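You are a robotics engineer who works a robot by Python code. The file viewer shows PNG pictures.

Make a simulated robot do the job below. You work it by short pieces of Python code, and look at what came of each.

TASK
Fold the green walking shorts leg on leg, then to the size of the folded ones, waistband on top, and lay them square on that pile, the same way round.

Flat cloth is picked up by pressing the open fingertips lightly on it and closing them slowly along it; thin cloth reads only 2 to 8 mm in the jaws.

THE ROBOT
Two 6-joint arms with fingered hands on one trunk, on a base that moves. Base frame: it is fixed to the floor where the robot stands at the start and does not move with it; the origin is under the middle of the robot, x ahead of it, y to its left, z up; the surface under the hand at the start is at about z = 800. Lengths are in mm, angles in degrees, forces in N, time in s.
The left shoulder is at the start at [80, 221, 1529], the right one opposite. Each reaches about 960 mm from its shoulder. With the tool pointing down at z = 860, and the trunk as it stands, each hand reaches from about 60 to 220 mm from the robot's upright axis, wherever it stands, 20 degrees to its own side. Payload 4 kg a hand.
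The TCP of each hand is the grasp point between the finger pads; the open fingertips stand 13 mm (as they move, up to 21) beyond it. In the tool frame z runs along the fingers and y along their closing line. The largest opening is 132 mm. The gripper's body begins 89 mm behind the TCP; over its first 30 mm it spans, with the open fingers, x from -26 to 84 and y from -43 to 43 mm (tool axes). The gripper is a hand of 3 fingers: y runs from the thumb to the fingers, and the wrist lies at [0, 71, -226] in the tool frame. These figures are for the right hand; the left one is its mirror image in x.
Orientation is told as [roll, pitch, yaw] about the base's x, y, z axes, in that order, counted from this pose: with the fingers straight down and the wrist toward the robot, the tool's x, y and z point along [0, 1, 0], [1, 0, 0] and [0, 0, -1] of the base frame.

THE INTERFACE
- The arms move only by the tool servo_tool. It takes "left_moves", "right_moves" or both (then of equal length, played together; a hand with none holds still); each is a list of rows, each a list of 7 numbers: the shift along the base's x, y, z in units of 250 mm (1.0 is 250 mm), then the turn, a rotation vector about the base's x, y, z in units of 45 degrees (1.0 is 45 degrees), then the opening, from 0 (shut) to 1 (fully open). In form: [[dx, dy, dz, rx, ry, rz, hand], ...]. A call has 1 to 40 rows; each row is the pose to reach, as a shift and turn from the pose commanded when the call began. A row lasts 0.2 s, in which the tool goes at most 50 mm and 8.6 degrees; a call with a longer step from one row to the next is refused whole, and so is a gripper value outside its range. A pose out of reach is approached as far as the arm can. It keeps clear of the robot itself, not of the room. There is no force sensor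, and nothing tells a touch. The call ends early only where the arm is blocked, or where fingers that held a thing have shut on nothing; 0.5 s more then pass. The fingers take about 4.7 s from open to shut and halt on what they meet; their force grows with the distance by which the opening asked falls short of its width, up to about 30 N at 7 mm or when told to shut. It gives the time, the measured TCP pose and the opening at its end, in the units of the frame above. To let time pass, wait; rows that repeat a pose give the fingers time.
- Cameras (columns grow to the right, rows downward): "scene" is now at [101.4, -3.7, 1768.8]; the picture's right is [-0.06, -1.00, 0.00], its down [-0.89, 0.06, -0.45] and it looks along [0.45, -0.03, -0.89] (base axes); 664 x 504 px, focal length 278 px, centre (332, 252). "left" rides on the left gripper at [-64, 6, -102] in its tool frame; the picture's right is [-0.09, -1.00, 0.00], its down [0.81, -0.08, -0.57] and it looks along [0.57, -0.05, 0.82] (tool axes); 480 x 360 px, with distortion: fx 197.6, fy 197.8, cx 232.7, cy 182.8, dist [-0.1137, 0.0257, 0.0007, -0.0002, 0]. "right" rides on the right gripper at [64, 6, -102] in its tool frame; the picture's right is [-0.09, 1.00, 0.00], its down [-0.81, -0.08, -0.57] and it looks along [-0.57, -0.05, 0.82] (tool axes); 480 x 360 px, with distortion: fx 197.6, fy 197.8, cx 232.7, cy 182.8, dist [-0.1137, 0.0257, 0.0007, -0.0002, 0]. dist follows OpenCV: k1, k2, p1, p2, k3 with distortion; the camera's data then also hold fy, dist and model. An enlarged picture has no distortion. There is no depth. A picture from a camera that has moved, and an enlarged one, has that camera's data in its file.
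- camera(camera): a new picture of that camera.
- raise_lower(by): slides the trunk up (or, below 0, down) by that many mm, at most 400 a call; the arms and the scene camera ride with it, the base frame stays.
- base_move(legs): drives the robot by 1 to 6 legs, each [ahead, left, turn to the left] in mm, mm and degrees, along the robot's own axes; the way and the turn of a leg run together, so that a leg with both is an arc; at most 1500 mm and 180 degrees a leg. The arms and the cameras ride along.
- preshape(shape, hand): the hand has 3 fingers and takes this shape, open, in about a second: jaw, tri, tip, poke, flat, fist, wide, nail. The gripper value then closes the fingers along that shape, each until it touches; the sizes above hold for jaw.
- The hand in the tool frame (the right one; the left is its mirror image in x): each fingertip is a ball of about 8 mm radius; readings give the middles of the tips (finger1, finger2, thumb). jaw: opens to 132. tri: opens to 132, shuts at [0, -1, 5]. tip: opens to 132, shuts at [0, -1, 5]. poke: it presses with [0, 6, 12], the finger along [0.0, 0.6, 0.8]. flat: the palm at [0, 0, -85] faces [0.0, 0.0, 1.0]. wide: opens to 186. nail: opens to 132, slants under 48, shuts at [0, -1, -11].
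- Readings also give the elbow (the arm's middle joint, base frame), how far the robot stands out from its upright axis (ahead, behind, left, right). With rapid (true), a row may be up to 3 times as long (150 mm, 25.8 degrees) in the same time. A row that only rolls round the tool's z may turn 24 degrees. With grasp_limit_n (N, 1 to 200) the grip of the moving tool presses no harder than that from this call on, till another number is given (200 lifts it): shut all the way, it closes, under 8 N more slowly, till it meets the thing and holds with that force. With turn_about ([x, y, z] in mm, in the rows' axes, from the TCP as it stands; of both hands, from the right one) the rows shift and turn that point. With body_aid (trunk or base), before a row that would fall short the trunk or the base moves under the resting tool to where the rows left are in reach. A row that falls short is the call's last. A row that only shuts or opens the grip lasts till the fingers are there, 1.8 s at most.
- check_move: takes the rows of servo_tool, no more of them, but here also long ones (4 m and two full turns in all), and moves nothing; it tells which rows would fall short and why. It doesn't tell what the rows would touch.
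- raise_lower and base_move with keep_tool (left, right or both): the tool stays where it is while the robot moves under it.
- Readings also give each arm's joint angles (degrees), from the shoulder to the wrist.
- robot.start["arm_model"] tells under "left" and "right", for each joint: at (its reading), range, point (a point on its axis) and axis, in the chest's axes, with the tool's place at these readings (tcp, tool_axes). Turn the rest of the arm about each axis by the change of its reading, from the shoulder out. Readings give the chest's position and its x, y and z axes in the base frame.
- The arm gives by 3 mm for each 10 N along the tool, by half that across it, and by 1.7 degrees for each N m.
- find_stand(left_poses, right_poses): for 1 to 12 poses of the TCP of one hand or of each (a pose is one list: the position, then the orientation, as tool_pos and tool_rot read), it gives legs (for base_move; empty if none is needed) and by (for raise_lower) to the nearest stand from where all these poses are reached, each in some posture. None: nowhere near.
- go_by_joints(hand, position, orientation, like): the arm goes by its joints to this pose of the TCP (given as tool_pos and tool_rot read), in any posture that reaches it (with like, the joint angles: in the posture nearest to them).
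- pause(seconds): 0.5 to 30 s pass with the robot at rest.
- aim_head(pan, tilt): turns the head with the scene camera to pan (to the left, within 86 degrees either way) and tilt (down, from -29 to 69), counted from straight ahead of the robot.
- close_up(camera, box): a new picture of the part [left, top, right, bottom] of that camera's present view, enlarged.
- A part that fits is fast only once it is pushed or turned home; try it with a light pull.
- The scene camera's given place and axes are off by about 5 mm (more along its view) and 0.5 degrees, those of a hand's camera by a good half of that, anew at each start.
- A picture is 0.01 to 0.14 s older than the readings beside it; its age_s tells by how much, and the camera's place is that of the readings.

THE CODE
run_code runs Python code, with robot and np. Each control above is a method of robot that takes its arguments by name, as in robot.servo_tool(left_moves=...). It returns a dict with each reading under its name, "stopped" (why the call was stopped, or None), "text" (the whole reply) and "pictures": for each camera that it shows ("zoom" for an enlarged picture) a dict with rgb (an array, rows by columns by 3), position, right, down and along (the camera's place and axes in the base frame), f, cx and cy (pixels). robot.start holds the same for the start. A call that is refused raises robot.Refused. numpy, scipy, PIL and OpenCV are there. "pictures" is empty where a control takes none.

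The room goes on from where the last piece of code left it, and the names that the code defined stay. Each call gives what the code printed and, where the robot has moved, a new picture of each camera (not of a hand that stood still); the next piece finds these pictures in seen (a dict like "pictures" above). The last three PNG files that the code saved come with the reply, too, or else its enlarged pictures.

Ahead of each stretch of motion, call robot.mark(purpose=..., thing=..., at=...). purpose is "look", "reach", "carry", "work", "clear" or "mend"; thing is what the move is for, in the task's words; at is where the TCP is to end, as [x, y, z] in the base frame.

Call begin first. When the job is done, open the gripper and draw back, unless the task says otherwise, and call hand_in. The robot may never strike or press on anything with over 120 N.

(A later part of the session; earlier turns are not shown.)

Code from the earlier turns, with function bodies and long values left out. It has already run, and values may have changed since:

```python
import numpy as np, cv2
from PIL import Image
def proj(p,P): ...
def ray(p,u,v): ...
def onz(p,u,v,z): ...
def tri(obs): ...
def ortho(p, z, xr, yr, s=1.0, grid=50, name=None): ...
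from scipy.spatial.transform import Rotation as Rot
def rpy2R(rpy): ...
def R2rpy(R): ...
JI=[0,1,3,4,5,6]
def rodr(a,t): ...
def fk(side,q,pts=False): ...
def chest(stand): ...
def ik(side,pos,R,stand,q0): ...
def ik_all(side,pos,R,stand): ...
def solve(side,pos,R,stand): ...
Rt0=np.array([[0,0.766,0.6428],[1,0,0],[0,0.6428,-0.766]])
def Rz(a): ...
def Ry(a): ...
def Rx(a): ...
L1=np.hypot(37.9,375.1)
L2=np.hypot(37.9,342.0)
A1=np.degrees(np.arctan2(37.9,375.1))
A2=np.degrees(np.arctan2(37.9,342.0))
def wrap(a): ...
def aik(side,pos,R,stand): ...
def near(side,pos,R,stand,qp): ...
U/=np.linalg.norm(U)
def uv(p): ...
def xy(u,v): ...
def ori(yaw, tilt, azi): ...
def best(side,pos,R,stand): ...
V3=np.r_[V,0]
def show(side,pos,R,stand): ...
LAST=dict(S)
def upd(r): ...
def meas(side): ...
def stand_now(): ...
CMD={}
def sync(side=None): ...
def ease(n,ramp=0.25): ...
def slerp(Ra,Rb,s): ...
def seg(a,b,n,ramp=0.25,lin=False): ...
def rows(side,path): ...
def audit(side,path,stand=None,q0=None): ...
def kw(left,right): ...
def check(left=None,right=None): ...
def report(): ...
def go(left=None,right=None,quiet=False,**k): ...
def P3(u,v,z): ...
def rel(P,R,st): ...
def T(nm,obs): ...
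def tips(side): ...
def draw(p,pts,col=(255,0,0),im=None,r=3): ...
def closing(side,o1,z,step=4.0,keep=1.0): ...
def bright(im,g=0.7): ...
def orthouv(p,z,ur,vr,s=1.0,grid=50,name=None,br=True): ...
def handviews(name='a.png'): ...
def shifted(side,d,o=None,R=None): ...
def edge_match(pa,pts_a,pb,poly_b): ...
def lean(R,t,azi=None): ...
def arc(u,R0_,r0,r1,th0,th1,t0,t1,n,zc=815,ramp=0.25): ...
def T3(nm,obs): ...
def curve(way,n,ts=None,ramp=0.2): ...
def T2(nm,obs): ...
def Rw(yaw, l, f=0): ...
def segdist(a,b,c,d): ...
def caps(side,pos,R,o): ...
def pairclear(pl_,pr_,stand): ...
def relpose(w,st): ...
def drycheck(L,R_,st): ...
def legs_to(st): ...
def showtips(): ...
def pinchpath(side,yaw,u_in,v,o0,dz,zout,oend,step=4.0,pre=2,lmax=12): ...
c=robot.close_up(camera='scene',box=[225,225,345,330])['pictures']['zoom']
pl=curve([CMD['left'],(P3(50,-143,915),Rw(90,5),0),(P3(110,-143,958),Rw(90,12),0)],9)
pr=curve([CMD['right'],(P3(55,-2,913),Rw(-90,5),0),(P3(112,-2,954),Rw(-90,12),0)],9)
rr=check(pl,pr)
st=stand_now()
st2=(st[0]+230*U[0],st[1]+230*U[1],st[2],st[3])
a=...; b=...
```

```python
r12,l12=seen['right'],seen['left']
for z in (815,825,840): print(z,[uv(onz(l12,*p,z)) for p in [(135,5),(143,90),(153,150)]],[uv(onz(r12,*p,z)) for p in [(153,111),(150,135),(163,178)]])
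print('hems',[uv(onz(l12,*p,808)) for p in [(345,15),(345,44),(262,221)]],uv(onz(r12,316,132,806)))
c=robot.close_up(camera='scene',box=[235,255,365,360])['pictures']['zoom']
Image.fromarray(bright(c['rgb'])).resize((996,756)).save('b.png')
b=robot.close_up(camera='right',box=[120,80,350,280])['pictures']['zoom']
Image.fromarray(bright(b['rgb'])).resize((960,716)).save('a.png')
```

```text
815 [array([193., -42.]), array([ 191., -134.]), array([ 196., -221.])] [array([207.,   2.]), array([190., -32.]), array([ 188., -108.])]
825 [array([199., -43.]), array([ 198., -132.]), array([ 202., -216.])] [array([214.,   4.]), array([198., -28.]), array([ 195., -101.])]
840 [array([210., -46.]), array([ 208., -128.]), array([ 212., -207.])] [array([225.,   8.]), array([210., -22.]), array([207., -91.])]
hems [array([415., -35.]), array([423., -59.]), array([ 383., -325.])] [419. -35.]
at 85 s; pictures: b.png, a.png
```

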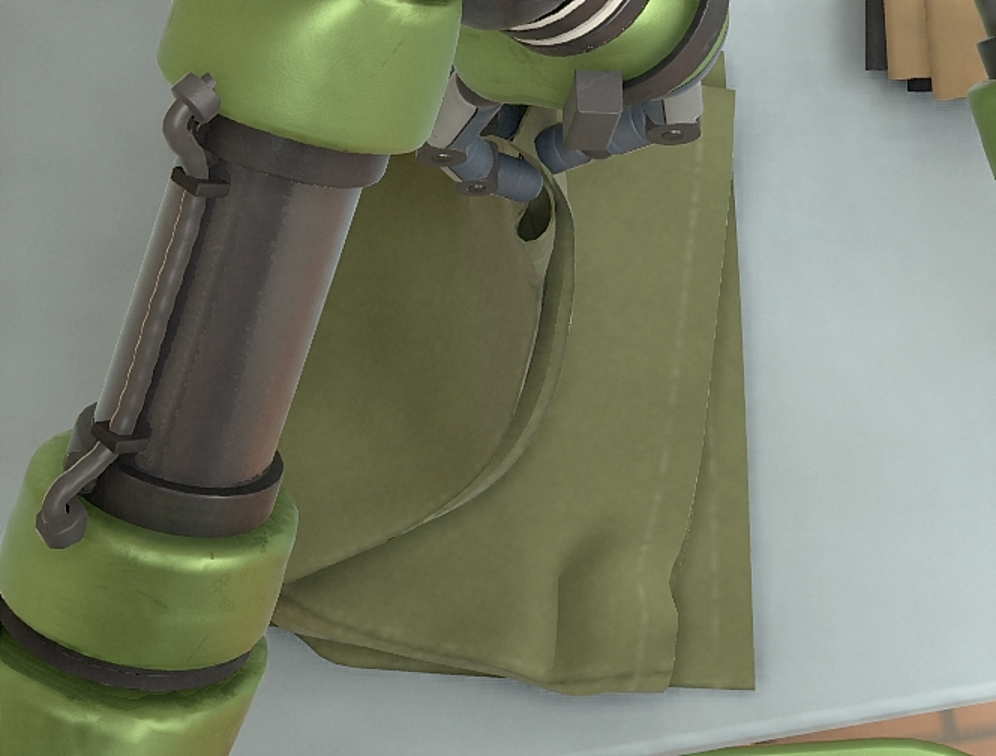

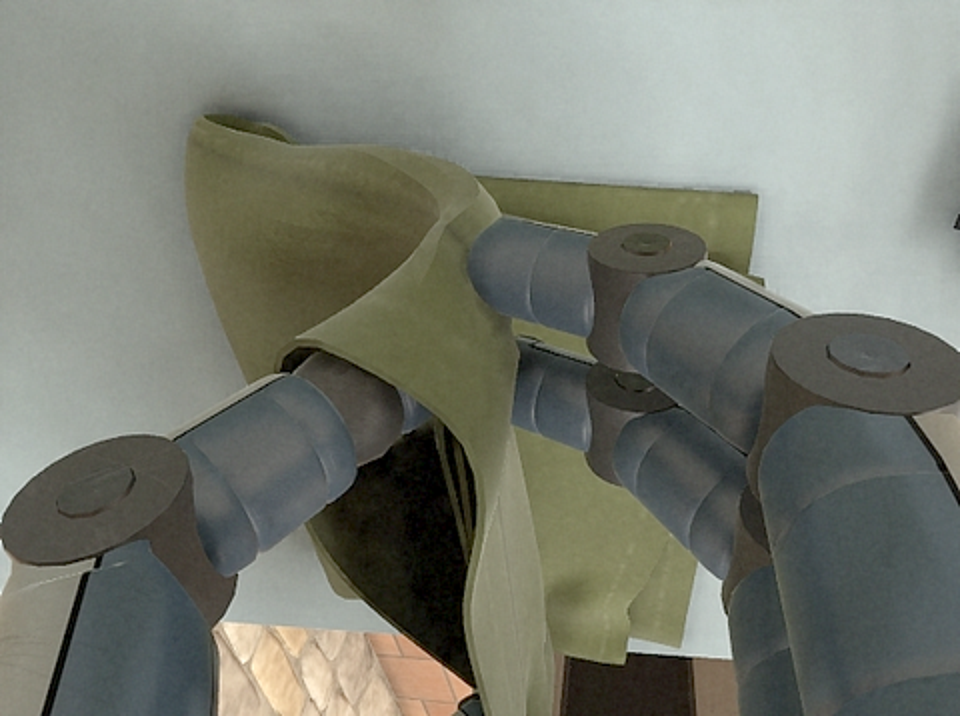

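```python
pl=curve([CMD['left'],(P3(392,-143,895),Rw(90,28),0),(P3(440,-143,850),Rw(90,42),0)],12); pr=curve([CMD['right'],(P3(394,-2,896),Rw(-90,28),0),(P3(442,-2,854),Rw(-90,42),0)],12)
rr=check(pl,pr)
if 'every row is in reach' in rr['text']:
    r=go(pl,pr)
    a=robot.close_up(camera='scene',box=[235,225,405,360])['pictures']['zoom']
    Image.fromarray(bright(a['rgb'])).resize((996,756)).save('a.png')
```

```text
left margin 8 reach 129 maxdq 6 elbow z 1043 step 15 mm 3.2 deg end q [-51.  14.  82.  -1. -98. 141.]
right margin 22 reach 93 maxdq 4 elbow z 1055 step 14 mm 3.2 deg end q [  4.  11.  71.  81. -93.  82.]
every row is in reach
left fingertips at the last pose, as now bent (base frame): [[504.0, -167.0, 853.0], [480.0, -171.0, 853.0], [494.0, -180.0, 847.0]]
right fingertips at the last pose, as now bent (base frame): [[645.0, -157.0, 846.0], [621.0, -161.0, 847.0], [632.0, -151.0, 858.0]]
left [ 493.9 -177.1  849.8] [-0.2, -41.8, 99.7] err [ 0.3  0.5 -0.2] rot err 0.3 open 7.2 [[-11.4, 6.7, 3.2], [11.7, 8.1, 2.8], [-0.4, -5.0, 0.3]]
right [ 632.8 -155.6  854.4] [0.2, 42.1, -80.5] err [-0.2  0.7  0.4] rot err 0.2 open 8.6 [[11.8, 7.0, 3.5], [-12.0, 7.2, 2.7], [-0.9, -6.6, 0.3]]
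stand (109.9, -193.1, 9.4, 1419.0) t 87.6 stopped None
at 88 s; pictures: scene, right, left, a.png
```

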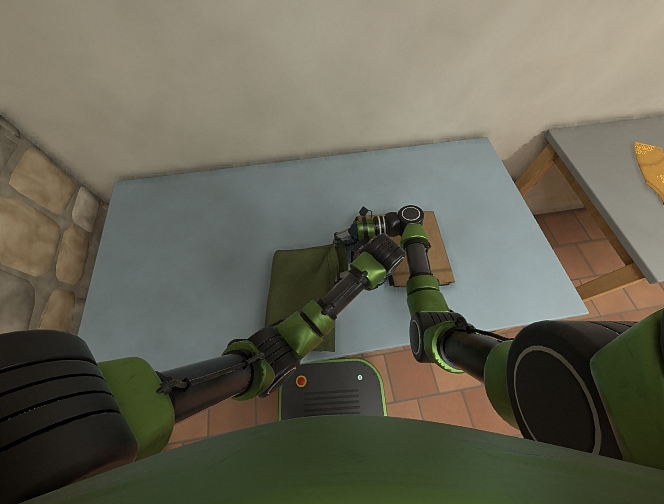

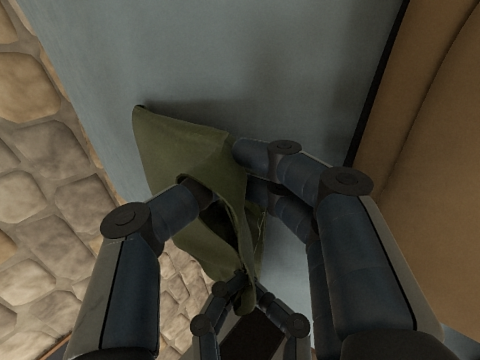

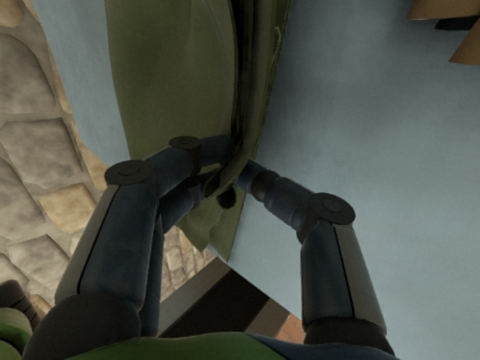

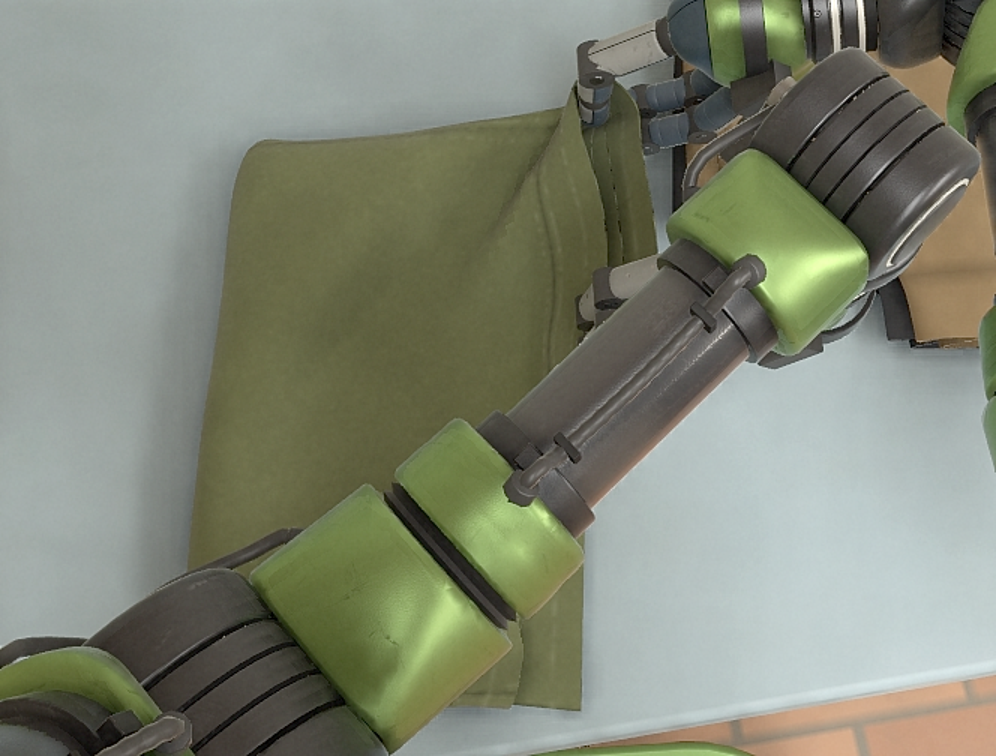

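```python
r13,l13=seen['right'],seen['left']; A13=a
orthouv(a,828,(130,560),(-370,80),1.8,50,'a.png')
T3('nose corner',[(a,258/1.5,143/1.5),(r13,136,107)])
for z in (820,830,840): print(z,[uv(onz(a,p[0]/1.5,p[1]/1.5,z)) for p in [(240,175),(222,280),(205,420),(190,560)]],[uv(onz(l13,*p,z)) for p in [(106,5),(114,85),(130,150)]])
b=robot.close_up(camera='right',box=[120,80,350,330])['pictures']['zoom']
c=robot.close_up(camera='left',box=[90,0,350,270])['pictures']['zoom']
Image.fromarray(bright(np.hstack([c['rgb'],b['rgb']]))).resize((1536,573)).save('b.png')
```

```text
nose corner [236.  11.] 818 [1.1 1.1]
820 [array([227., -12.]), array([219., -79.]), array([ 213., -163.]), array([ 208., -239.])] [array([203., -40.]), array([ 183., -131.]), array([ 199., -228.])]
830 [array([229., -17.]), array([221., -83.]), array([ 215., -166.]), array([ 210., -242.])] [array([230., -44.]), array([ 212., -126.]), array([ 226., -215.])]
840 [array([231., -22.]), array([223., -88.]), array([ 217., -169.]), array([ 213., -244.])] [array([258., -47.]), array([ 241., -122.]), array([ 254., -201.])]
at 88 s; pictures: a.png, b.png
```

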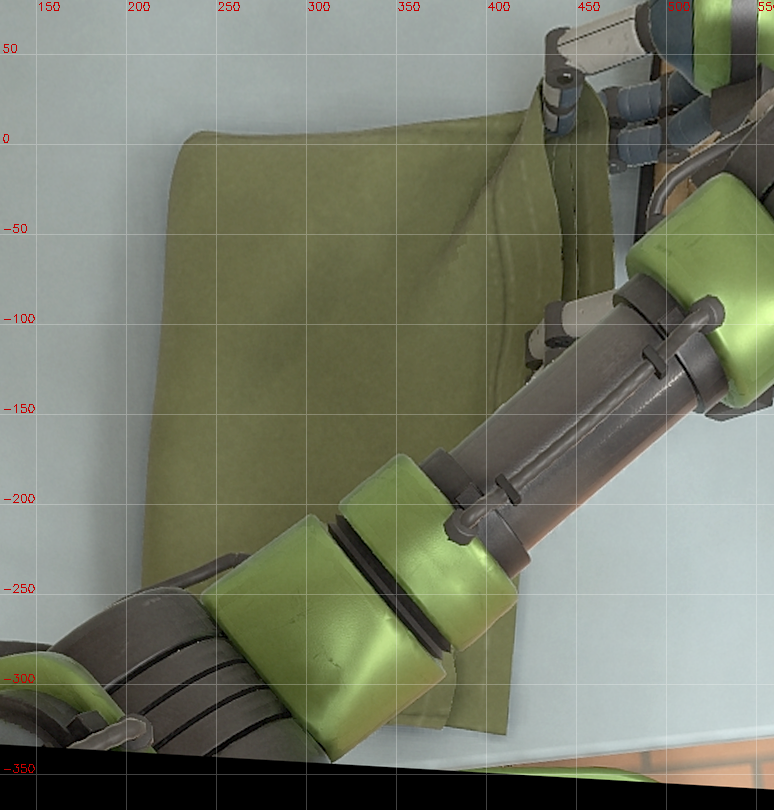

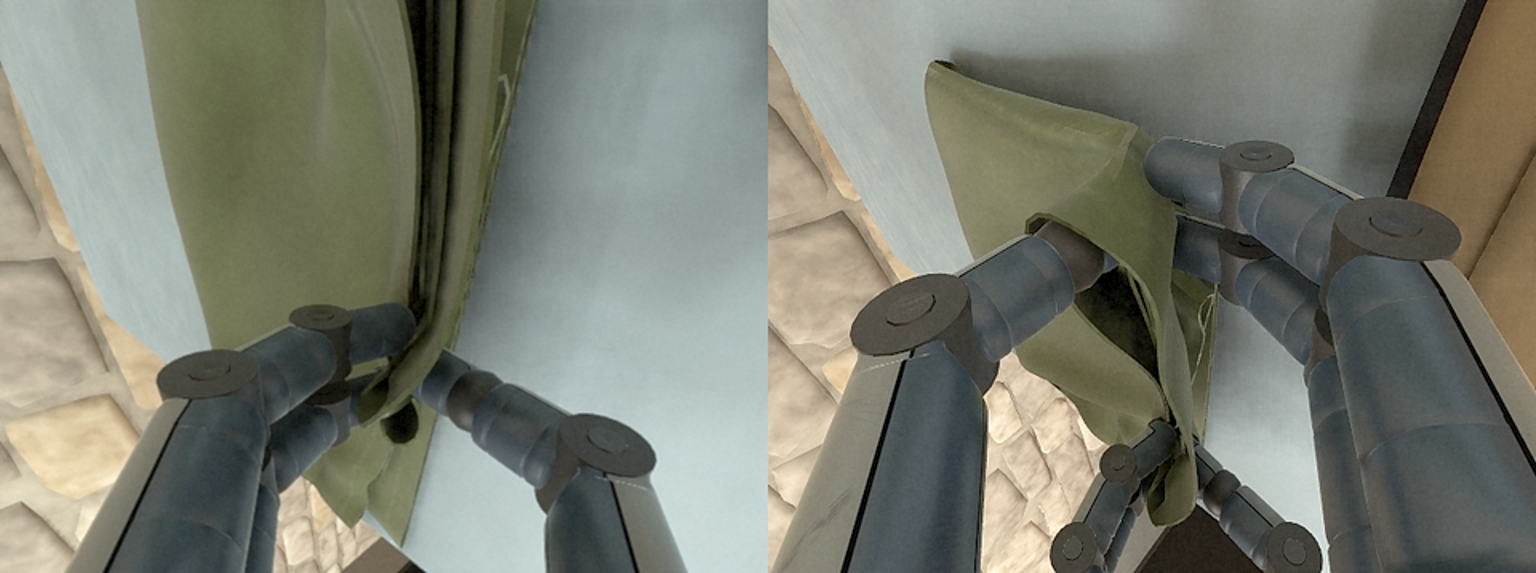

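```python
pl=seg(CMD['left'],(P3(464,-143,840),Rw(90,45),0),5); pr=seg(CMD['right'],(P3(456,-2,850),Rw(-90,42),0),5)
l2_=seg(pl[-1],(P3(468,-143,845),Rw(90,45),36),7,lin=True); r2_=seg(pr[-1],(P3(462,-2,857),Rw(-90,42),36),7,lin=True)
l3_=curve([l2_[-1],(P3(486,-145,872),Rw(90,40),44),(P3(484,-165,915),Rw(90,25),60)],9); r3_=curve([r2_[-1],(P3(476,-2,886),Rw(-90,38),44),(P3(478,-10,925),Rw(-90,25),60)],9)
rr=check(pl+l2_+l3_,pr+r2_+r3_)
print([round(pairclear(a_[:2],b_[:2],stand_now())[0][0]) for a_,b_ in zip(pl+l2_+l3_,pr+r2_+r3_)])
if 'every row is in reach' in rr['text']:
    go(pl,pr,quiet=True)
    robot.mark(purpose='clear',thing='let go of the waistband',at=[float(x) for x in P3(484,-165,915)])
    r=go(l2_+l3_,r2_+r3_)
    a=robot.close_up(camera='scene',box=[235,225,405,360])['pictures']['zoom']
    Image.fromarray(bright(a['rgb'])).resize((996,756)).save('a.png')
    orthouv(a,828,(130,560),(-370,80),1.8,50,'b.png');
```

```text
left margin 15 reach 98 maxdq 5 elbow z 1059 step 12 mm 3.5 deg end q [ -51.   11.  100.   10. -100.  144.]
right margin 16 reach 89 maxdq 4 elbow z 1054 step 10 mm 3.3 deg end q [  3.   9.  95.  66. -99. 101.]
left hand would fall short: row 5, 6, 7, 8, 9, 10, 11, 12, 13, 14, 15, 16 (row 5: the arm would meet the other arm; short by 4.0 mm and 0.0 degrees; another posture of the arm reaches the last pose; with body_aid the robot looks for a place from which the rows are in reach)
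left fingertips at the last pose, as now bent (base frame): [[490.0, -214.0, 915.0], [466.0, -217.0, 916.0], [480.0, -228.0, 913.0]]
right fingertips at the last pose, as now bent (base frame): [[643.0, -195.0, 919.0], [619.0, -199.0, 919.0], [630.0, -187.0, 927.0]]
[10, 3, -4, -11, -13, -13, -13, -13, -13, -13, -13, -13, -13, -14, -13, -9, -3, 2, 6, 9, 9]
at 88 s; pictures: scene
```

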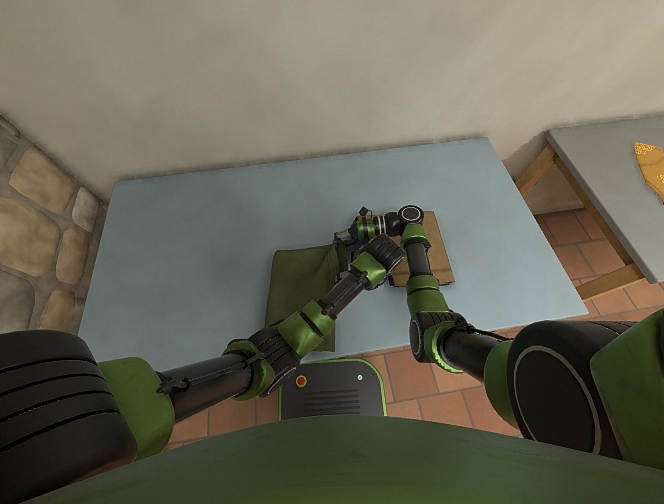

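```python
pl=seg(CMD['left'],(P3(462,-143,840),Rw(90,35),0),5); pr=seg(CMD['right'],(P3(455,-2,850),Rw(-90,42),0),5)
l2_=seg(pl[-1],(P3(467,-143,844),Rw(90,34),36),7,lin=True); r2_=seg(pr[-1],(P3(461,-2,857),Rw(-90,42),36),7,lin=True)
l3_=curve([l2_[-1],(P3(485,-145,872),Rw(90,28),44),(P3(480,-165,915),Rw(90,16),60)],9); r3_=curve([r2_[-1],(P3(476,-2,886),Rw(-90,38),44),(P3(478,-10,925),Rw(-90,25),60)],9)
rr=check(pl+l2_+l3_,pr+r2_+r3_)
print([round(pairclear(a_[:2],b_[:2],stand_now())[0][0]) for a_,b_ in zip(pl+l2_+l3_,pr+r2_+r3_)])
if 'every row is in reach' in rr['text']:
    go(pl,pr,quiet=True)
    robot.mark(purpose='clear',thing='let go of the waistband',at=[float(x) for x in P3(480,-165,915)])
    r=go(l2_+l3_,r2_+r3_)
    a=robot.close_up(camera='scene',box=[235,225,405,360])['pictures']['zoom']
    Image.fromarray(bright(a['rgb'])).resize((996,756)).save('a.png')
    orthouv(a,828,(130,560),(-370,80),1.8,50,'b.png');
```

```text
left margin 18 reach 129 maxdq 4 elbow z 1051 step 12 mm 2.8 deg end q [-47.   7. 106.  16. -95. 141.]
right margin 16 reach 89 maxdq 4 elbow z 1054 step 10 mm 3.3 deg end q [  3.   9.  95.  66. -99. 101.]
every row is in reach
left fingertips at the last pose, as now bent (base frame): [[489.0, -210.0, 914.0], [465.0, -213.0, 914.0], [479.0, -225.0, 914.0]]
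right fingertips at the last pose, as now bent (base frame): [[643.0, -195.0, 919.0], [619.0, -199.0, 919.0], [630.0, -187.0, 927.0]]
[13, 15, 16, 16, 16, 16, 16, 16, 17, 17, 17, 17, 17, 18, 18, 19, 21, 24, 27, 31, 32]
left [ 478.  -219.9  915.1] [-0.1, -16.1, 99.4] err [-0.5  0.7  0.1] rot err 0.2 open 59.4 [[-11.5, 38.2, 4.5], [12.2, 37.6, 5.7], [0.2, -39.5, 3.3]]
right [ 631.3 -192.5  925. ] [-0.1, 24.8, -80.7] err [ 0.3  0.6 -0. ] rot err 0.3 open 59.4 [[11.8, 37.3, 4.7], [-12.3, 37.7, 5.9], [0.6, -38.7, 3.7]]
stand (109.9, -193.1, 9.4, 1419.0) t 92.8 stopped None
at 93 s; pictures: scene, right, left, a.png, b.png
```

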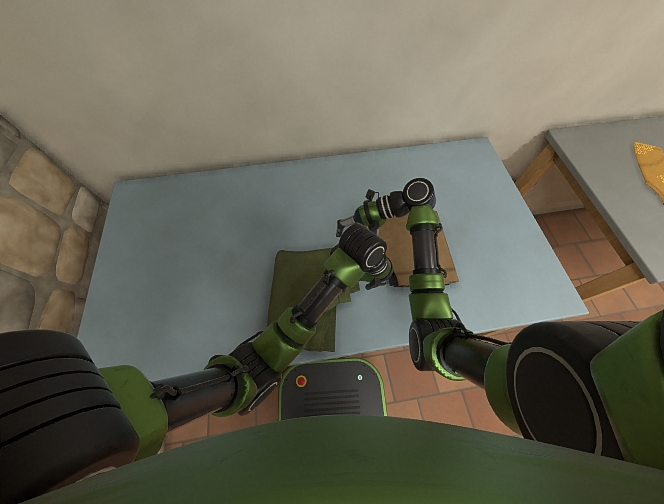

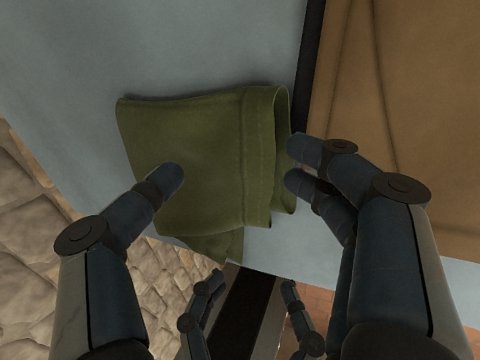

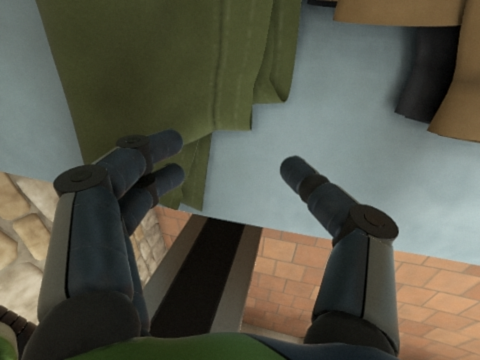

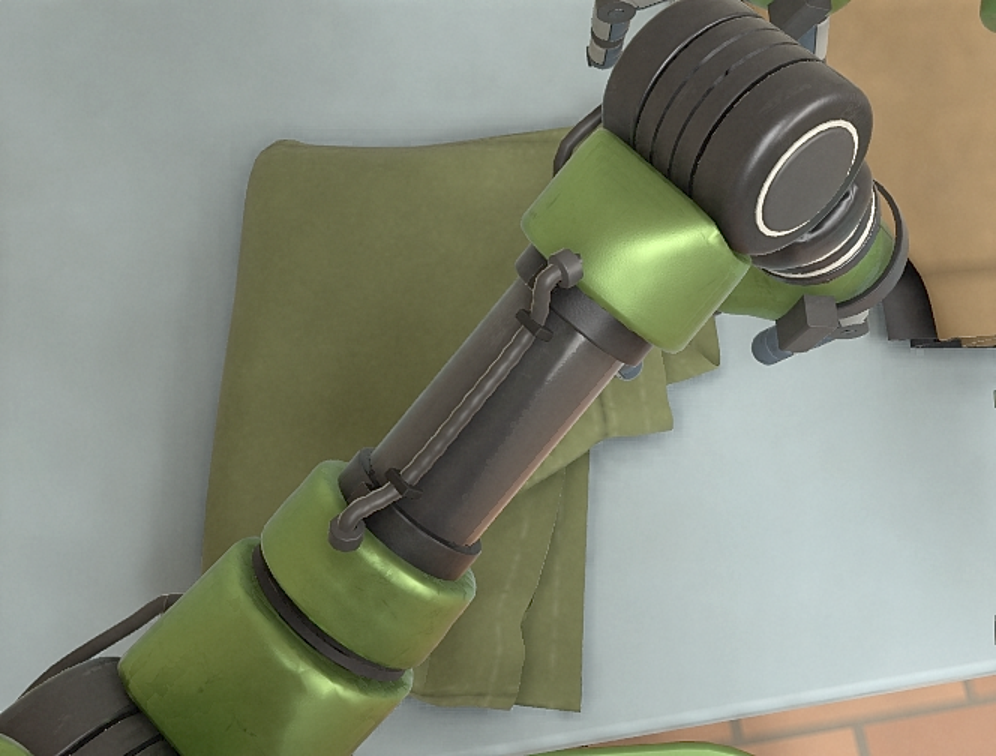

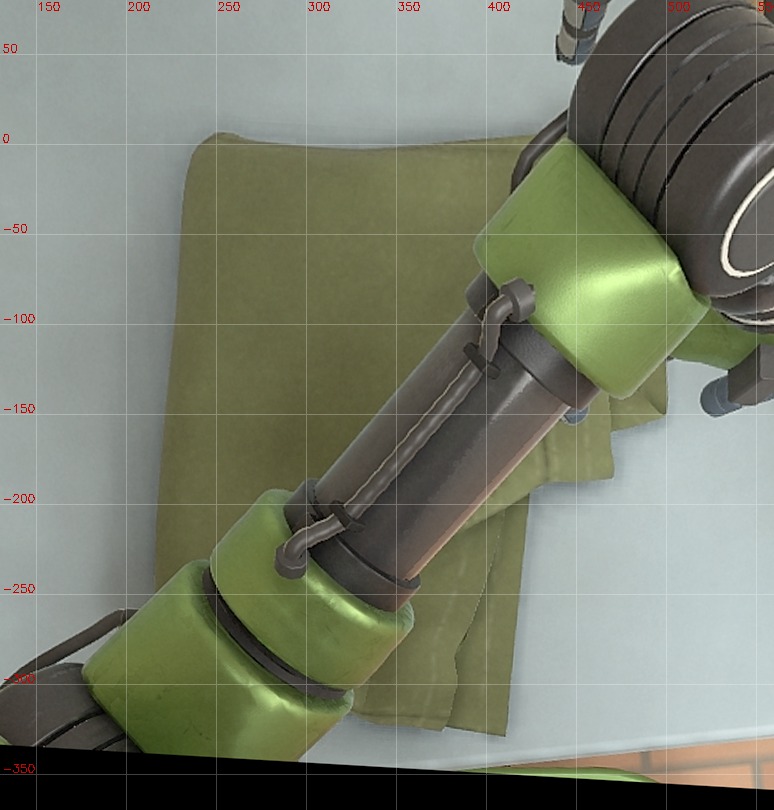

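```python
r14,l14,A14=seen['right'],seen['left'],a
b=robot.close_up(camera='right',box=[90,70,350,275])['pictures']['zoom']
c=robot.close_up(camera='left',box=[30,0,350,240])['pictures']['zoom']
Image.fromarray(bright(np.hstack([c['rgb'],b['rgb']]))).resize((1536,573)).save('b.png')
A=orthouv(l14,820,(130,560),(-370,80),1.6,50); B=orthouv(r14,820,(130,560),(-370,80),1.6,50)
Image.fromarray(np.hstack([A,B])).save('a.png')
T3('outer waist side corner',[(A14,672/1.5,430/1.5),(l14,251,130),(r14,271,227)])
T3('inner waist side corner',[(A14,719/1.5,364/1.5),(l14,287,102),(r14,293,214)])
T3('nose centre',[(A14,275/1.5,141/1.5),(r14,122,98)])
```

```text
outer waist side corner [ 471. -178.] 809 [2.1 3.9 2.3]
inner waist side corner [ 502. -142.] 809 [1.4 2.5 1.4]
nose centre [245.  14.] 813 [0.1 0.1]
at 93 s; pictures: b.png, a.png
```

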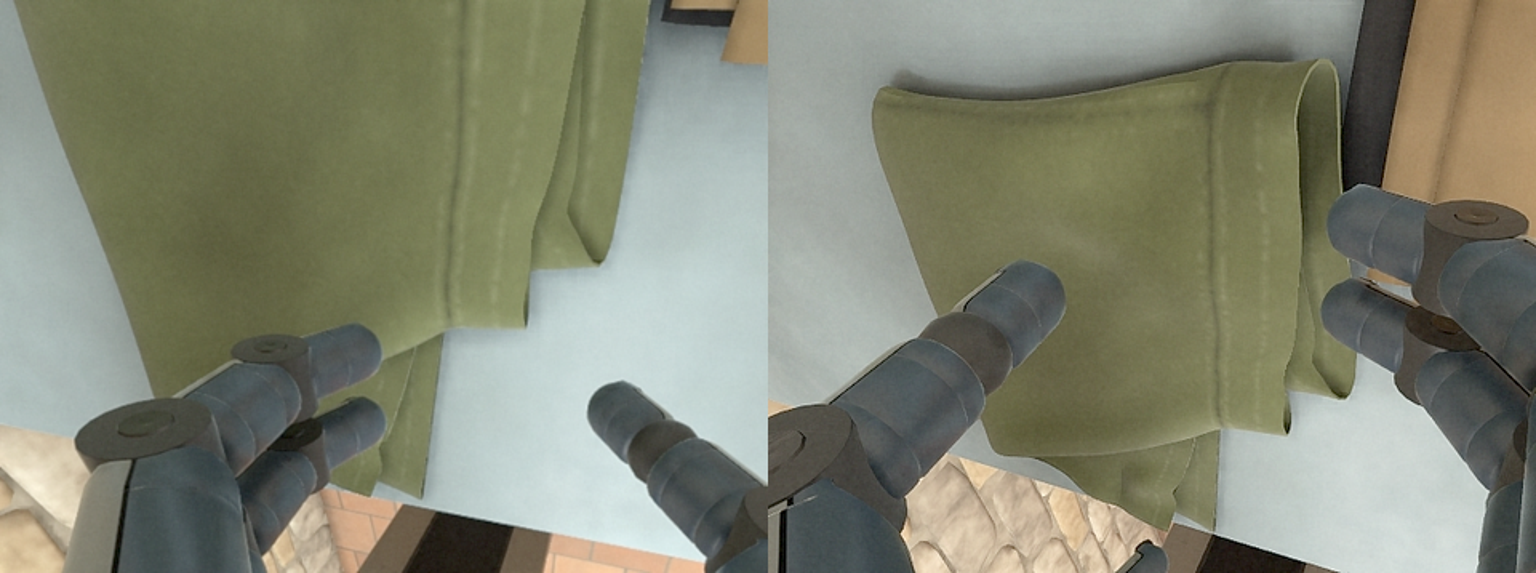

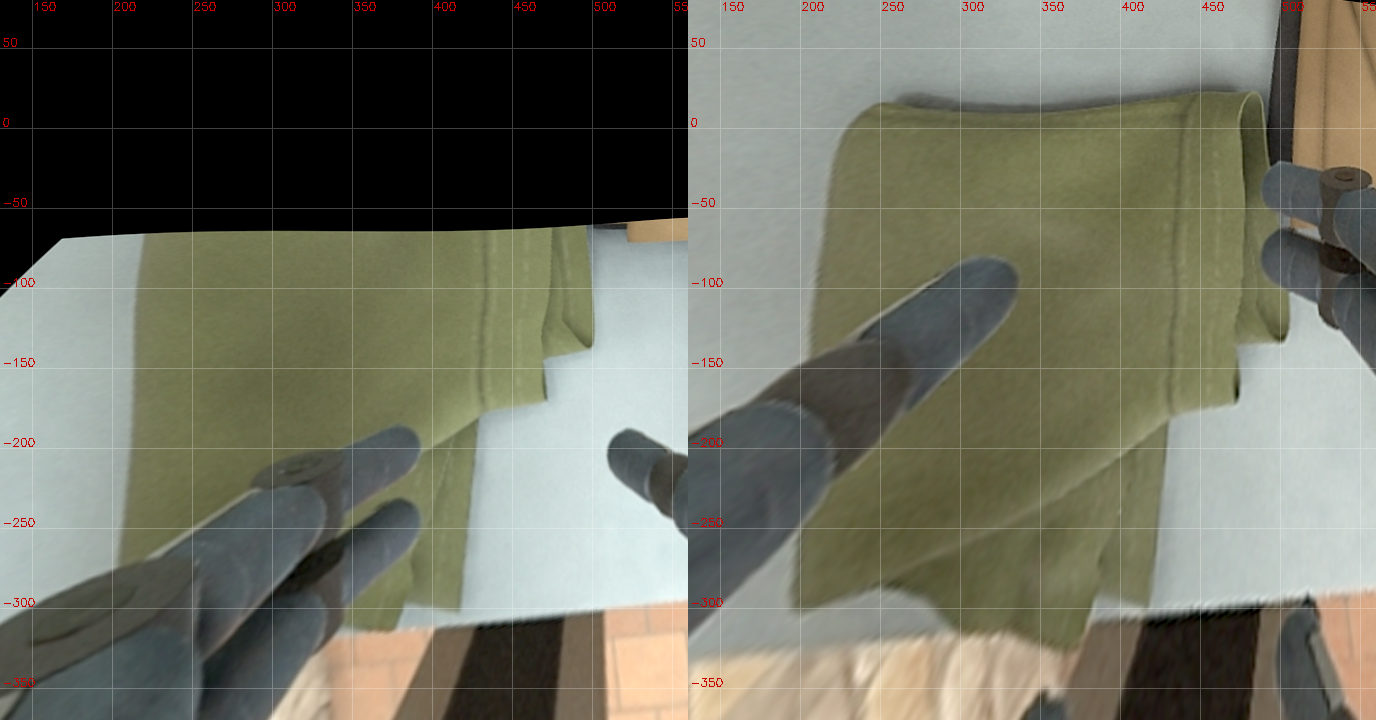

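```python
PA=np.array([np.cos(np.radians(10.3)),np.sin(np.radians(10.3))]); PB=np.array([-PA[1],PA[0]])
def ab(p): return np.array([p[:2]@PA,p[:2]@PB]).round(0)
def AB(a,b,z): return np.r_[a*PA+b*PB,z]
print([ab(np.array(p)) for p in [(557.4,-538.9),(522.7,-349.4),(827.5,-490.8),(773.3,-213.2),(581.3,-215.3),(592.6,-206.3)]])
def pair(M,rho,l,half=98,f=0,o=0,lL=None):
    Q=Rz(rho); M=np.array(M,float)
    return (M-half*(Q@V3),Q@Rw(-90,l if lL is None else lL,f),o),(M+half*(Q@V3),Q@Rw(-90,l,f),o)
stages=[('hover',P3(262,-138,880),0,-8),('pick',P3(285,-138,822),0,-10),('p1',P3(320,-138,900),0,-28),('p2',P3(370,-138,1000),0,-40),('p3',P3(420,-138,1085),0,-45),
 ('r1',P3(490,-150,1100),-30,-40),('r2',P3(570,-160,1100),-60,-35),('r3',AB(430,-480,1090),-89,-30),('d1',AB(560,-480,960),-89,-28),('d2',AB(680,-480,865),-89,-20)]
def evalst(stand,stages):
    print('stand',np.round(stand))
    for nm,M,rho,l in stages:
        L,R_=pair(M,rho,l); cl,a,b=pairclear(L[:2],R_[:2],stand)
        f=lambda o:'none' if o is None else '%s m%d r%d'%(o[0].round().astype(int),o[1],o[2])
        print('  ',nm,None if cl is None else (round(cl[0]),cl[1],cl[2]),f(a),'|',f(b))
st=stand_now()
for z in (1419,1490,1580): evalst((st[0],st[1],st[2],z),stages)
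```

```text
[array([ 452., -630.]), array([ 452., -437.]), array([ 726., -631.]), array([ 723., -348.]), array([ 533., -316.]), array([ 546., -309.])]
stand [ 110. -193.    9. 1419.]
   hover (31, 1, 0) [ -32  -20  126  -31 -120  -71] m-5 r329 | [-38  21  81  25 -82 128] m33 r125
   pick (27, 1, 0) [ -35  -20  117  -26 -113  -62] m2 r279 | [-36  19  74  25 -75 124] m39 r101
   p1 (37, 1, 0) [ -27  -22  131  -12 -114  -67] m0 r351 | [-40  24  80   9 -96 131] m19 r121
   p2 (31, 1, 0) [ -27  -16  142    0 -126  -63] m-11 r412 | [ -40   26   90    0 -116  130] m-1 r159
   p3 (-5, 2, 0) [ -34   -3  147    7 -140  -51] m-25 r441 | [ -37   29  100   -5 -132  123] m-16 r200
   r1 (29, 2, 0) [ -37    9  137    0 -146  -83] m-31 r387 | [ -20   25  112    0 -137  140] m-22 r258
   r2 (67, 2, 0) [ -43   20  122   -7 -140 -113] m-25 r303 | [   1   19  124    4 -138  152] m-23 r314
   r3 (92, 1, 0) [ -50   32  100   -9 -125 -135] m-10 r203 | [  23   15  130    6 -135  160] m-19 r345
   d1 (97, 1, 0) [ -40   37   69   -8  -96 -140] m19 r85 | [  17   18   98    4 -105  163] m8 r193
   d2 None none | [ 14  29  66   5 -76 164] m7 r76
stand [ 110. -193.    9. 1490.]
   hover (31, 1, 0) [ -32  -21  115  -29 -110  -64] m5 r271 | [-38  21  69  26 -71 123] m44 r86
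   pick (35, 1, 0) [ -35  -19  104  -25 -102  -57] m12 r219 | [-36  21  58  27 -64 118] m51 r57
   p1 (36, 1, 0) [ -27  -23  120  -11 -102  -65] m12 r294 | [-40  23  68   9 -84 129] m31 r84
   p2 (33, 1, 0) [ -27  -21  133    0 -112  -63] m3 r362 | [ -40   24   82    0 -106  130] m9 r130
   p3 (17, 1, 0) [ -34  -12  140    5 -125  -53] m-9 r403 | [ -37   24   95   -5 -122  124] m-6 r179
   r1 (55, 1, 0) [ -37    0  132    0 -133  -83] m-17 r359 | [ -20   18  108    0 -126  140] m-11 r238
   r2 (78, 1, 0) [ -43   13  117   -6 -129 -111] m-13 r282 | [   1   12  119    3 -127  151] m-11 r292
   r3 (91, 1, 0) [ -50   26   96   -9 -116 -134] m0 r185 | [  23    7  125    5 -122  159] m-7 r321
   d1 (97, 1, 0) [ -40   36   58   -8  -85 -138] m30 r56 | [ 17  15  90   4 -94 163] m9 r159
   d2 None none | [ 14  31  50   6 -62 163] m9 r39
stand [ 110. -193.    9. 1580.]
   hover (48, 1, 0) [-32 -19  98 -27 -97 -57] m18 r194 | [-38  26  45  31 -54 113] m42 r28
   pick None [-35 -14  85 -24 -89 -51] m26 r139 | none
   p1 (49, 1, 0) [-27 -21 103 -11 -88 -62] m27 r216 | [-40  28  45  10 -66 126] m43 r30
   p2 (36, 1, 0) [-27 -23 119   0 -96 -63] m18 r290 | [-40  23  68   0 -91 130] m23 r83
   p3 (23, 1, 0) [ -34  -19  129    4 -107  -55] m7 r341 | [ -37   20   85   -4 -108  126] m6 r140
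   r1 (58, 1, 0) [ -37   -7  123    0 -116  -83] m0 r309 | [ -20   13  100    0 -112  140] m2 r199
   r2 (79, 1, 0) [ -43    7  109   -5 -114 -109] m0 r241 | [   1    5  111    3 -112  150] m3 r250
   r3 (90, 1, 0) [ -50   22   88   -8 -103 -132] m12 r150 | [  23    0  116    4 -107  158] m8 r275
   d1 (96, 1, 0) [ -40   41   33   -9  -65 -135] m31 r11 | [ 17  15  75   4 -79 162] m10 r106
   d2 None none | none
at 93 s; pictures: none, as the robot has not moved
```

```python
def hand(side,M,rho,l,half=98,o=0,dy=None):
    Q=Rz(rho); sg=-1 if side=='left' else 1
    dy=(-6 if side=='left' else 6) if dy is None else dy
    return (np.array(M,float)+sg*half*(Q@V3),Q@Rz(dy)@Rw(-90,l),o)
stg=[('hover',P3(262,-138,870),0,(-8,)),('pick',P3(285,-138,822),0,(-10,)),('p1',P3(320,-138,900),0,(-10,-20,-30)),('p2',P3(370,-138,990),-3,(0,-10,-20,-30)),('p3',P3(430,-138,1070),-12,(10,0,-10,-20,-30)),
 ('r1',P3(500,-140,1095),-35,(10,0,-10,-20)),('r2',P3(580,-150,1095),-65,(10,0,-10,-20)),('r3',AB(430,-480,1085),-89,(0,-10,-20)),('d1',AB(560,-480,960),-89,(-10,-20)),('d2',AB(680,-480,865),-89,(-10,))]
def score(o): return -50 if o is None else min(o[1],o[2]/2.0)
def evalst2(stand,stg,verbose=False):
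    tot=[]
    for nm,M,rho,ls in stg:
        row=[]
        for s in('left','right'):
            c=[(score(best(s,*hand(s,M,rho,l)[:2],stand)),l) for l in ls]; row.append(max(c))
        tot.append(min(row[0][0],row[1][0]))
        if verbose:
            cl,a,b=pairclear(hand('left',M,rho,row[0][1])[:2],hand('right',M,rho,row[1][1])[:2],stand)
            f=lambda o:'none' if o is None else '%s m%d r%d'%(o[0].round().astype(int),o[1],o[2])
            print('  ',nm,row[0][1],row[1][1],None if cl is None else (round(cl[0]),cl[1],cl[2]),f(a),'|',f(b))
    return min(tot)
res=[]
for dx in (0,25,50):
  for dy in (-60,-30,0,30):
    for h in (9.4,0,-10):
      for z in (1420,1460,1500,1540):
        s=(st[0]+dx,st[1]+dy,h,z); res.append((evalst2(s,stg),s))
res.sort(key=lambda x:-x[0])
for x in res[:6]: print(np.round(x[0],1),np.round(x[1]))
evalst2(res[0][1],stg,True)
print([ (round(x[0],1),x[1][3]) for x in res if x[1][:3]==(st[0],st[1],9.4)])
evalst2((st[0],st[1],9.4,1460),stg,True)
```

```text
-9.6 [ 160. -253.    9. 1540.]
-11.4 [ 160. -223.    9. 1540.]
-12.3 [ 160. -223.    0. 1540.]
-12.9 [ 135. -193.    0. 1540.]
-14.1 [ 160. -193.    0. 1540.]
-14.7 [ 135. -253.    9. 1500.]
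   hover -8 -8 (65, 1, 0) [-21 -30 111 -31 -90 -73] m25 r250 | [-46  28  48  29 -57 118] m45 r34
   pick -10 -10 (72, 1, 0) [-25 -27 101 -28 -85 -66] m29 r204 | [-45  31  33  31 -49 111] m31 r12
   p1 -30 -10 (95, 1, 1) [-10 -31 116 -10 -86 -85] m29 r275 | [-42  19  67  26 -69 120] m45 r81
   p2 -30 0 (103, 1, 1) [ -23  -29  130  -10 -103  -78] m12 r348 | [-33   9  94  34 -82 121] m32 r176
   p3 -30 10 (113, 1, 1) [ -33  -21  138  -11 -120  -80] m-4 r394 | [-19   1 114  44 -89 125] m25 r267
   r1 -20 0 (100, 1, 1) [ -46  -10  135  -24 -125  -99] m-9 r376 | [-11  -4 128  29 -94 140] m19 r335
   r2 10 -10 (75, 1, 0) [ -69   -7  127  -54 -108 -115] m7 r333 | [  1 -11 136  15 -99 154] m11 r378
   r3 0 -20 (84, 1, 0) [ -62    1  120  -33  -96 -134] m19 r296 | [  16  -12  136    8 -105  160] m10 r378
   d1 -10 -10 (95, 1, 1) [ -43   13   86  -19  -75 -141] m31 r143 | [ 13  -4 106  10 -73 160] m12 r228
   d2 -10 -10 (95, 1, 1) [ -34   36   33  -21  -44 -139] m30 r11 | [  9  15  66  10 -53 160] m12 r77
[(np.float64(-31.2), 1420), (-50, 1460), (-50, 1500), (-50, 1540)]
   hover -8 -8 (35, 1, 0) [ -32  -22  119  -30 -110  -71] m5 r290 | [-38  21  72  28 -76 119] m38 r95
   pick -10 -10 (33, 1, 0) [ -35  -20  110  -27 -104  -64] m10 r246 | [-36  21  65  27 -71 115] m43 r74
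   p1 -30 -10 (84, 1, 0) [ -25  -22  124  -10 -105  -74] m10 r316 | [-33  16  84  27 -86 118] m28 r137
   p2 -30 0 (103, 1, 1) [ -33  -15  134  -11 -123  -71] m-7 r368 | [-22  12 104  38 -98 121] m16 r216
   p3 -30 10 (113, 1, 1) [ -40   -2  137  -14 -138  -78] m-23 r386 | [  -8   10  118   50 -105  128] m10 r287
   r1 10 10 (65, 1, 0) [ -67   11  122  -71 -133 -116] m-18 r305 | [   6    4  131   47 -104  138] m10 r352
   r2 10 0 (75, 1, 0) [ -67   11  122  -57 -114 -127] m1 r305 | [  18    0  139   31 -108  149] m6 r399
   r3 0 0 (97, 1, 0) [ -61   18  113  -33 -104 -140] m11 r261 | [  35   -5  143   27 -104  152] m3 r421
   d1 -10 -10 (95, 1, 1) [ -45   26   79  -19  -82 -141] m31 r120 | [ 21   6 107  13 -87 155] m17 r234
   d2 -10 -10 None none | [ 16  23  69  12 -64 154] m17 r86
at 93 s; pictures: none, as the robot has not moved
```

```python
def hand(side,M,rho,l,half=98,o=0,dy=None):
    Q=Rz(rho); sg=-1 if side=='left' else 1
    dy=(-6 if side=='left' else 9) if dy is None else dy
    return (np.array(M,float)+sg*half*(Q@V3),Q@Rz(dy)@Rw(-90,l),o)
NE=np.array([0.967,0.254])
lay=[('r3',AB(425,-480,1085),-89,(0,-10,-20)),('d1',AB(560,-480,960),-89,(-10,-20)),('d2',AB(690,-480,858),-89,(-10,))]
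res=[]
for clr in (150,130,110):
  for y in range(-380,-150,30):
    x=(243-clr-NE[1]*y)/NE[0]
    for h in (20,10,0,-10):
      for z in (1584,1550,1520):
        s=(x,y,h,z); res.append((evalst2(s,lay),clr,s))
for z in (1584,1550,1520):
  for clr in (150,130,110):
    x=max([r_ for r_ in res if r_[2][3]==z and r_[1]==clr],key=lambda r_:r_[0]); print(z,clr,round(x[0],1),np.round(x[2]))
up=[('p2',P3(335,-138,1065),0,(0,-10,-20,-30)),('r0',P3(370,-138,1085),-10,(10,0,-10,-20,-30)),('r1',P3(430,-140,1090),-35,(10,0,-10,-20)),('r2',P3(490,-160,1090),-65,(10,0,-10,-20)),('r3',P3(540,-190,1090),-89,(0,-10,-20))]
for z in (1584,1550): print(evalst2((st[0],st[1],9.4,z),up,True))
print(evalst2(st,stg[:3],True))
```

```text
1584 150 8.1 [ 172. -290.    0. 1584.]
1584 130 9.9 [ 185. -260.    0. 1584.]
1584 110 11.5 [ 206. -260.    0. 1584.]
1550 150 10.9 [ 164. -260.    0. 1550.]
1550 130 11.5 [ 177. -230.    0. 1550.]
1550 110 11.7 [ 198. -230.    0. 1550.]
1520 150 9.5 [ 157. -230.  -10. 1520.]
1520 130 9.6 [ 185. -260.  -10. 1520.]
1520 110 8.4 [ 182. -170.    0. 1520.]
   p2 -30 0 (103, 1, 1) [ -28  -20  129  -10 -113  -72] m2 r345 | [-27  14  93  38 -92 114] m23 r171
   r0 -30 10 (114, 1, 1) [ -31  -16  130  -11 -116  -80] m0 r347 | [-16   7 103  47 -90 116] m24 r213
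   r1 -20 10 (109, 1, 1) [ -40   -9  126  -22 -114 -100] m0 r324 | [ -5  -5 117  41 -83 127] m30 r279
   r2 10 -10 (81, 1, 0) [ -62  -11  122  -50  -98 -112] m17 r308 | [ -3  -9 125  15 -90 153] m19 r323
   r3 0 0 (100, 1, 1) [ -55   -7  121  -30  -87 -135] m25 r302 | [ 11 -28 138  14 -72 159] m8 r392
-0.783643905323359
   p2 -30 0 (103, 1, 1) [ -28  -19  134  -11 -119  -73] m-3 r370 | [-27  15  97  38 -96 117] m18 r188
   r0 -30 10 (114, 1, 1) [ -31  -14  134  -11 -122  -81] m-7 r371 | [-16   8 107  47 -94 120] m21 r231
   r1 -20 10 (109, 1, 1) [ -40   -7  130  -23 -120 -103] m-5 r345 | [ -5  -3 121  41 -87 131] m26 r300
   r2 10 -10 (84, 1, 0) [ -62   -9  127  -51 -101 -117] m13 r330 | [ -3  -7 129  15 -96 154] m17 r344
   r3 0 -10 (98, 1, 1) [ -55   -5  125  -30  -92 -138] m21 r323 | [  7 -19 140   9 -92 165] m7 r400
-7.116082351214885
   hover -8 -8 (35, 1, 0) [ -32  -21  125  -32 -116  -75] m0 r323 | [-37  21  78  28 -84 119] m31 r116
   pick -10 -10 (31, 1, 0) [ -35  -20  117  -28 -110  -67] m4 r280 | [-36  20  73  27 -79 115] m35 r98
   p1 -30 -10 (85, 1, 0) [ -25  -21  130  -10 -112  -75] m3 r349 | [-33  17  89  27 -93 119] m21 r157
-0.9868862004138066
at 93 s; pictures: none, as the robot has not moved
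```

```python
def afk(side,q,stand):
    x,y,h,z=stand; sg=1 if side=='left' else -1; Rb=Rz(h); sh=np.array([x,y,z])+Rb@np.array([80,sg*221,0])
    Ra=Rb@Rz(sg*q[0]); f=q[1]+q[2]
    W=sh+Ra@np.array([L1*np.sin(np.radians(q[1]+A1))+L2*np.sin(np.radians(f-A2)),0,-L1*np.cos(np.radians(q[1]+A1))-L2*np.cos(np.radians(f-A2))])
    R=Ra@Ry(-f)@Rz(sg*q[3])@Ry(-q[4])@Rz(sg*q[5])@Rt0
    R=Rot.from_matrix(R).as_matrix()
    return W-R@np.array([0,70.7,-225.6]),R
DYL,DYR=-15,5
st=stand_now()
RLp=lambda l: Rz(DYL)@Rw(-90,l); RRp=lambda l: Rz(DYR)@Rw(-90,l)
hL=(P3(250,-228,872),RLp(-12),78); hR=(P3(265,-44,872),RRp(-8),78)
q0=near('left',*CMD['left'][:2],st,np.array(LAST['left_joint angles'])[JI])[0]; q1=best('left',*hL[:2],st)[0]
print(q0.round(),q1.round())
n=34; pl=[]
for i,s in enumerate(ease(n,0.15)):
    q=q0+s*(q1-q0); q[4]-=6*np.sin(np.pi*s)
    p,R=afk('left',q,st); line=CMD['left'][0]+s*(hL[0]-CMD['left'][0]); line[2]+=12*np.sin(np.pi*s)
    pl.append((line+0.25*np.sin(np.pi*s)*(p-line),R,60+18*min(1,(i+1)/5)))
pl[-1]=hL
pr=curve([CMD['right'],(P3(370,-15,920),RRp(8),78),hR],n,ramp=0.3); pr=[(p,R,60+18*min(1,(i+1)/5)) for i,(p,R,o) in enumerate(pr)]
rr=check(pl,pr)
print([(None if (c:=pairclear(a_[:2],b_[:2],st)[0]) is None else round(c[0])) for a_,b_ in zip(pl,pr)])
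print([round(min((p+R@np.array([0,y,5]))[2] for y in (-48,48))-8) for p,R,o in pl])
print([round(near('left',p,R,st,q0+(q1-q0)*i/n)[1]) for i,(p,R,o) in enumerate(pl)])
```

```text
[-47.   7. 106.  16. -95. 141.] [ -25.  -22.  127.  -29. -108.  -88.]
left margin 7 reach 231 maxdq 9 elbow z 1042 step 10 mm 7.2 deg end q [ -25.  -22.  127.  -29. -108.  -88.]
right margin 16 reach 123 maxdq 2 elbow z 1054 step 10 mm 1.6 deg end q [-38.  20.  80.  27. -83. 123.]
left hand would fall short: row 30, 31, 32, 33, 34 (row 30: joint 5 at its end (1 is at the shoulder); short by 7.0 mm and 334.0 degrees; another posture of the arm reaches the last pose; with body_aid the robot looks for a place from which the rows are in reach)
left fingertips at the last pose, as now bent (base frame): [[363.0, -40.0, 875.0], [386.0, -43.0, 874.0], [382.0, 34.0, 860.0]]
right fingertips at the last pose, as now bent (base frame): [[583.0, -21.0, 872.0], [560.0, -28.0, 872.0], [552.0, 49.0, 863.0]]
[32, 32, 32, 32, 34, 38, 41, 44, 45, 48, 51, 56, 63, 71, 79, 84, 88, 92, 95, 98, 99, 99, 98, 96, 94, 90, 86, 81, 75, 69, 63, 58, 55, 54]
[889, 888, 887, 886, 884, 881, 879, 876, 874, 872, 870, 868, 866, 865, 863, 862, 861, 860, 859, 858, 857, 856, 855, 855, 854, 854, 853, 853, 852, 851, 850, 850, 849, 849]
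[20, 20, 19, 18, 17, 16, 15, 14, 13, 13, 12, 11, 10, 10, 9, 8, 8, 7, 7, 7, 7, 7, 7, 7, 7, 7, 7, 7, 7, 7, 7, 7, 7, 7]
at 93 s; pictures: scene
```

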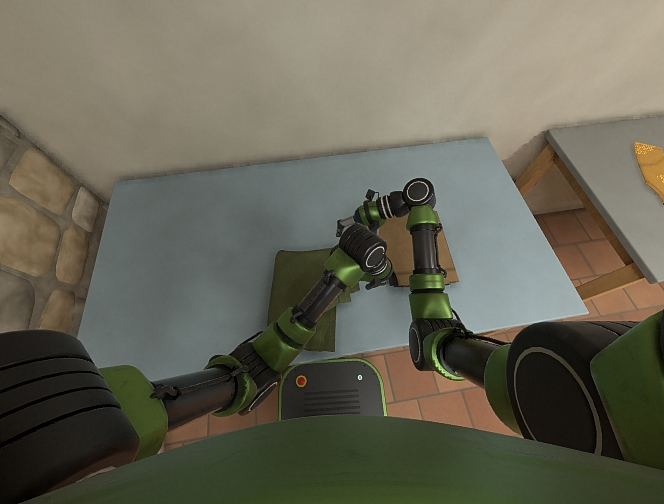

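```python
def rows(side,path):
    p0,Ra,_=CMD[side]; out=[]; prev=np.zeros(3)
    for p,R,o in path:
        v=Rot.from_matrix(R@Ra.T).as_rotvec(degrees=True); n_=np.linalg.norm(v)
        if n_>1e-6:
            alt=v-360*v/n_
            if np.linalg.norm(alt-prev)<np.linalg.norm(v-prev): v=alt
        prev=v
        out.append([*((np.array(p)-p0)/250),*(v/45),float(np.clip(o/132,0,1))])
    return out
rw=np.array(rows('left',pl)); print((np.linalg.norm(np.diff(rw[:,3:6],axis=0),axis=1)*45).round(1).max())
rr=check(pl,pr)
if 'every row is in reach' in rr['text']:
    robot.mark(purpose='reach',thing='fold of the folded green walking shorts',at=[float(x) for x in P3(250,-228,822)])
    r=go(pl,pr); showtips()
```

```text
7.9
left margin 7 reach 231 maxdq 9 elbow z 1042 step 10 mm 7.2 deg end q [ -25.  -22.  127.  -29. -108.  -88.]
right margin 16 reach 123 maxdq 2 elbow z 1054 step 10 mm 1.6 deg end q [-38.  20.  80.  27. -83. 123.]
every row is in reach
left fingertips at the last pose, as now bent (base frame): [[363.0, -40.0, 875.0], [386.0, -43.0, 874.0], [382.0, 34.0, 860.0]]
right fingertips at the last pose, as now bent (base frame): [[583.0, -21.0, 872.0], [560.0, -28.0, 872.0], [552.0, 49.0, 863.0]]
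left [378.   -3.8 872.1] [-0.2, -12.2, -95.3] err [-0.4  0.4  0.1] rot err 0.3 open 78.8 [[-12.2, 47.9, 5.3], [12.7, 47.4, 6.4], [0.7, -47.8, 4.8]]
right [561.9  13.  872.2] [-0.2, -7.7, -75.5] err [-0.4  1.6  0.2] rot err 0.4 open 76.0 [[11.8, 45.6, 4.7], [-11.7, 46.7, 4.4], [0.2, -47.5, 3.8]]
stand (109.9, -193.1, 9.4, 1419.0) t 100.6 stopped None
left [(293.0, -252.0, 877.1), (299.0, -228.0, 875.8), (206.0, -216.0, 857.3)]
right [(308.0, -28.0, 873.6), (311.0, -52.0, 874.1), (217.0, -48.0, 862.1)]
at 101 s; pictures: scene, right, left
```

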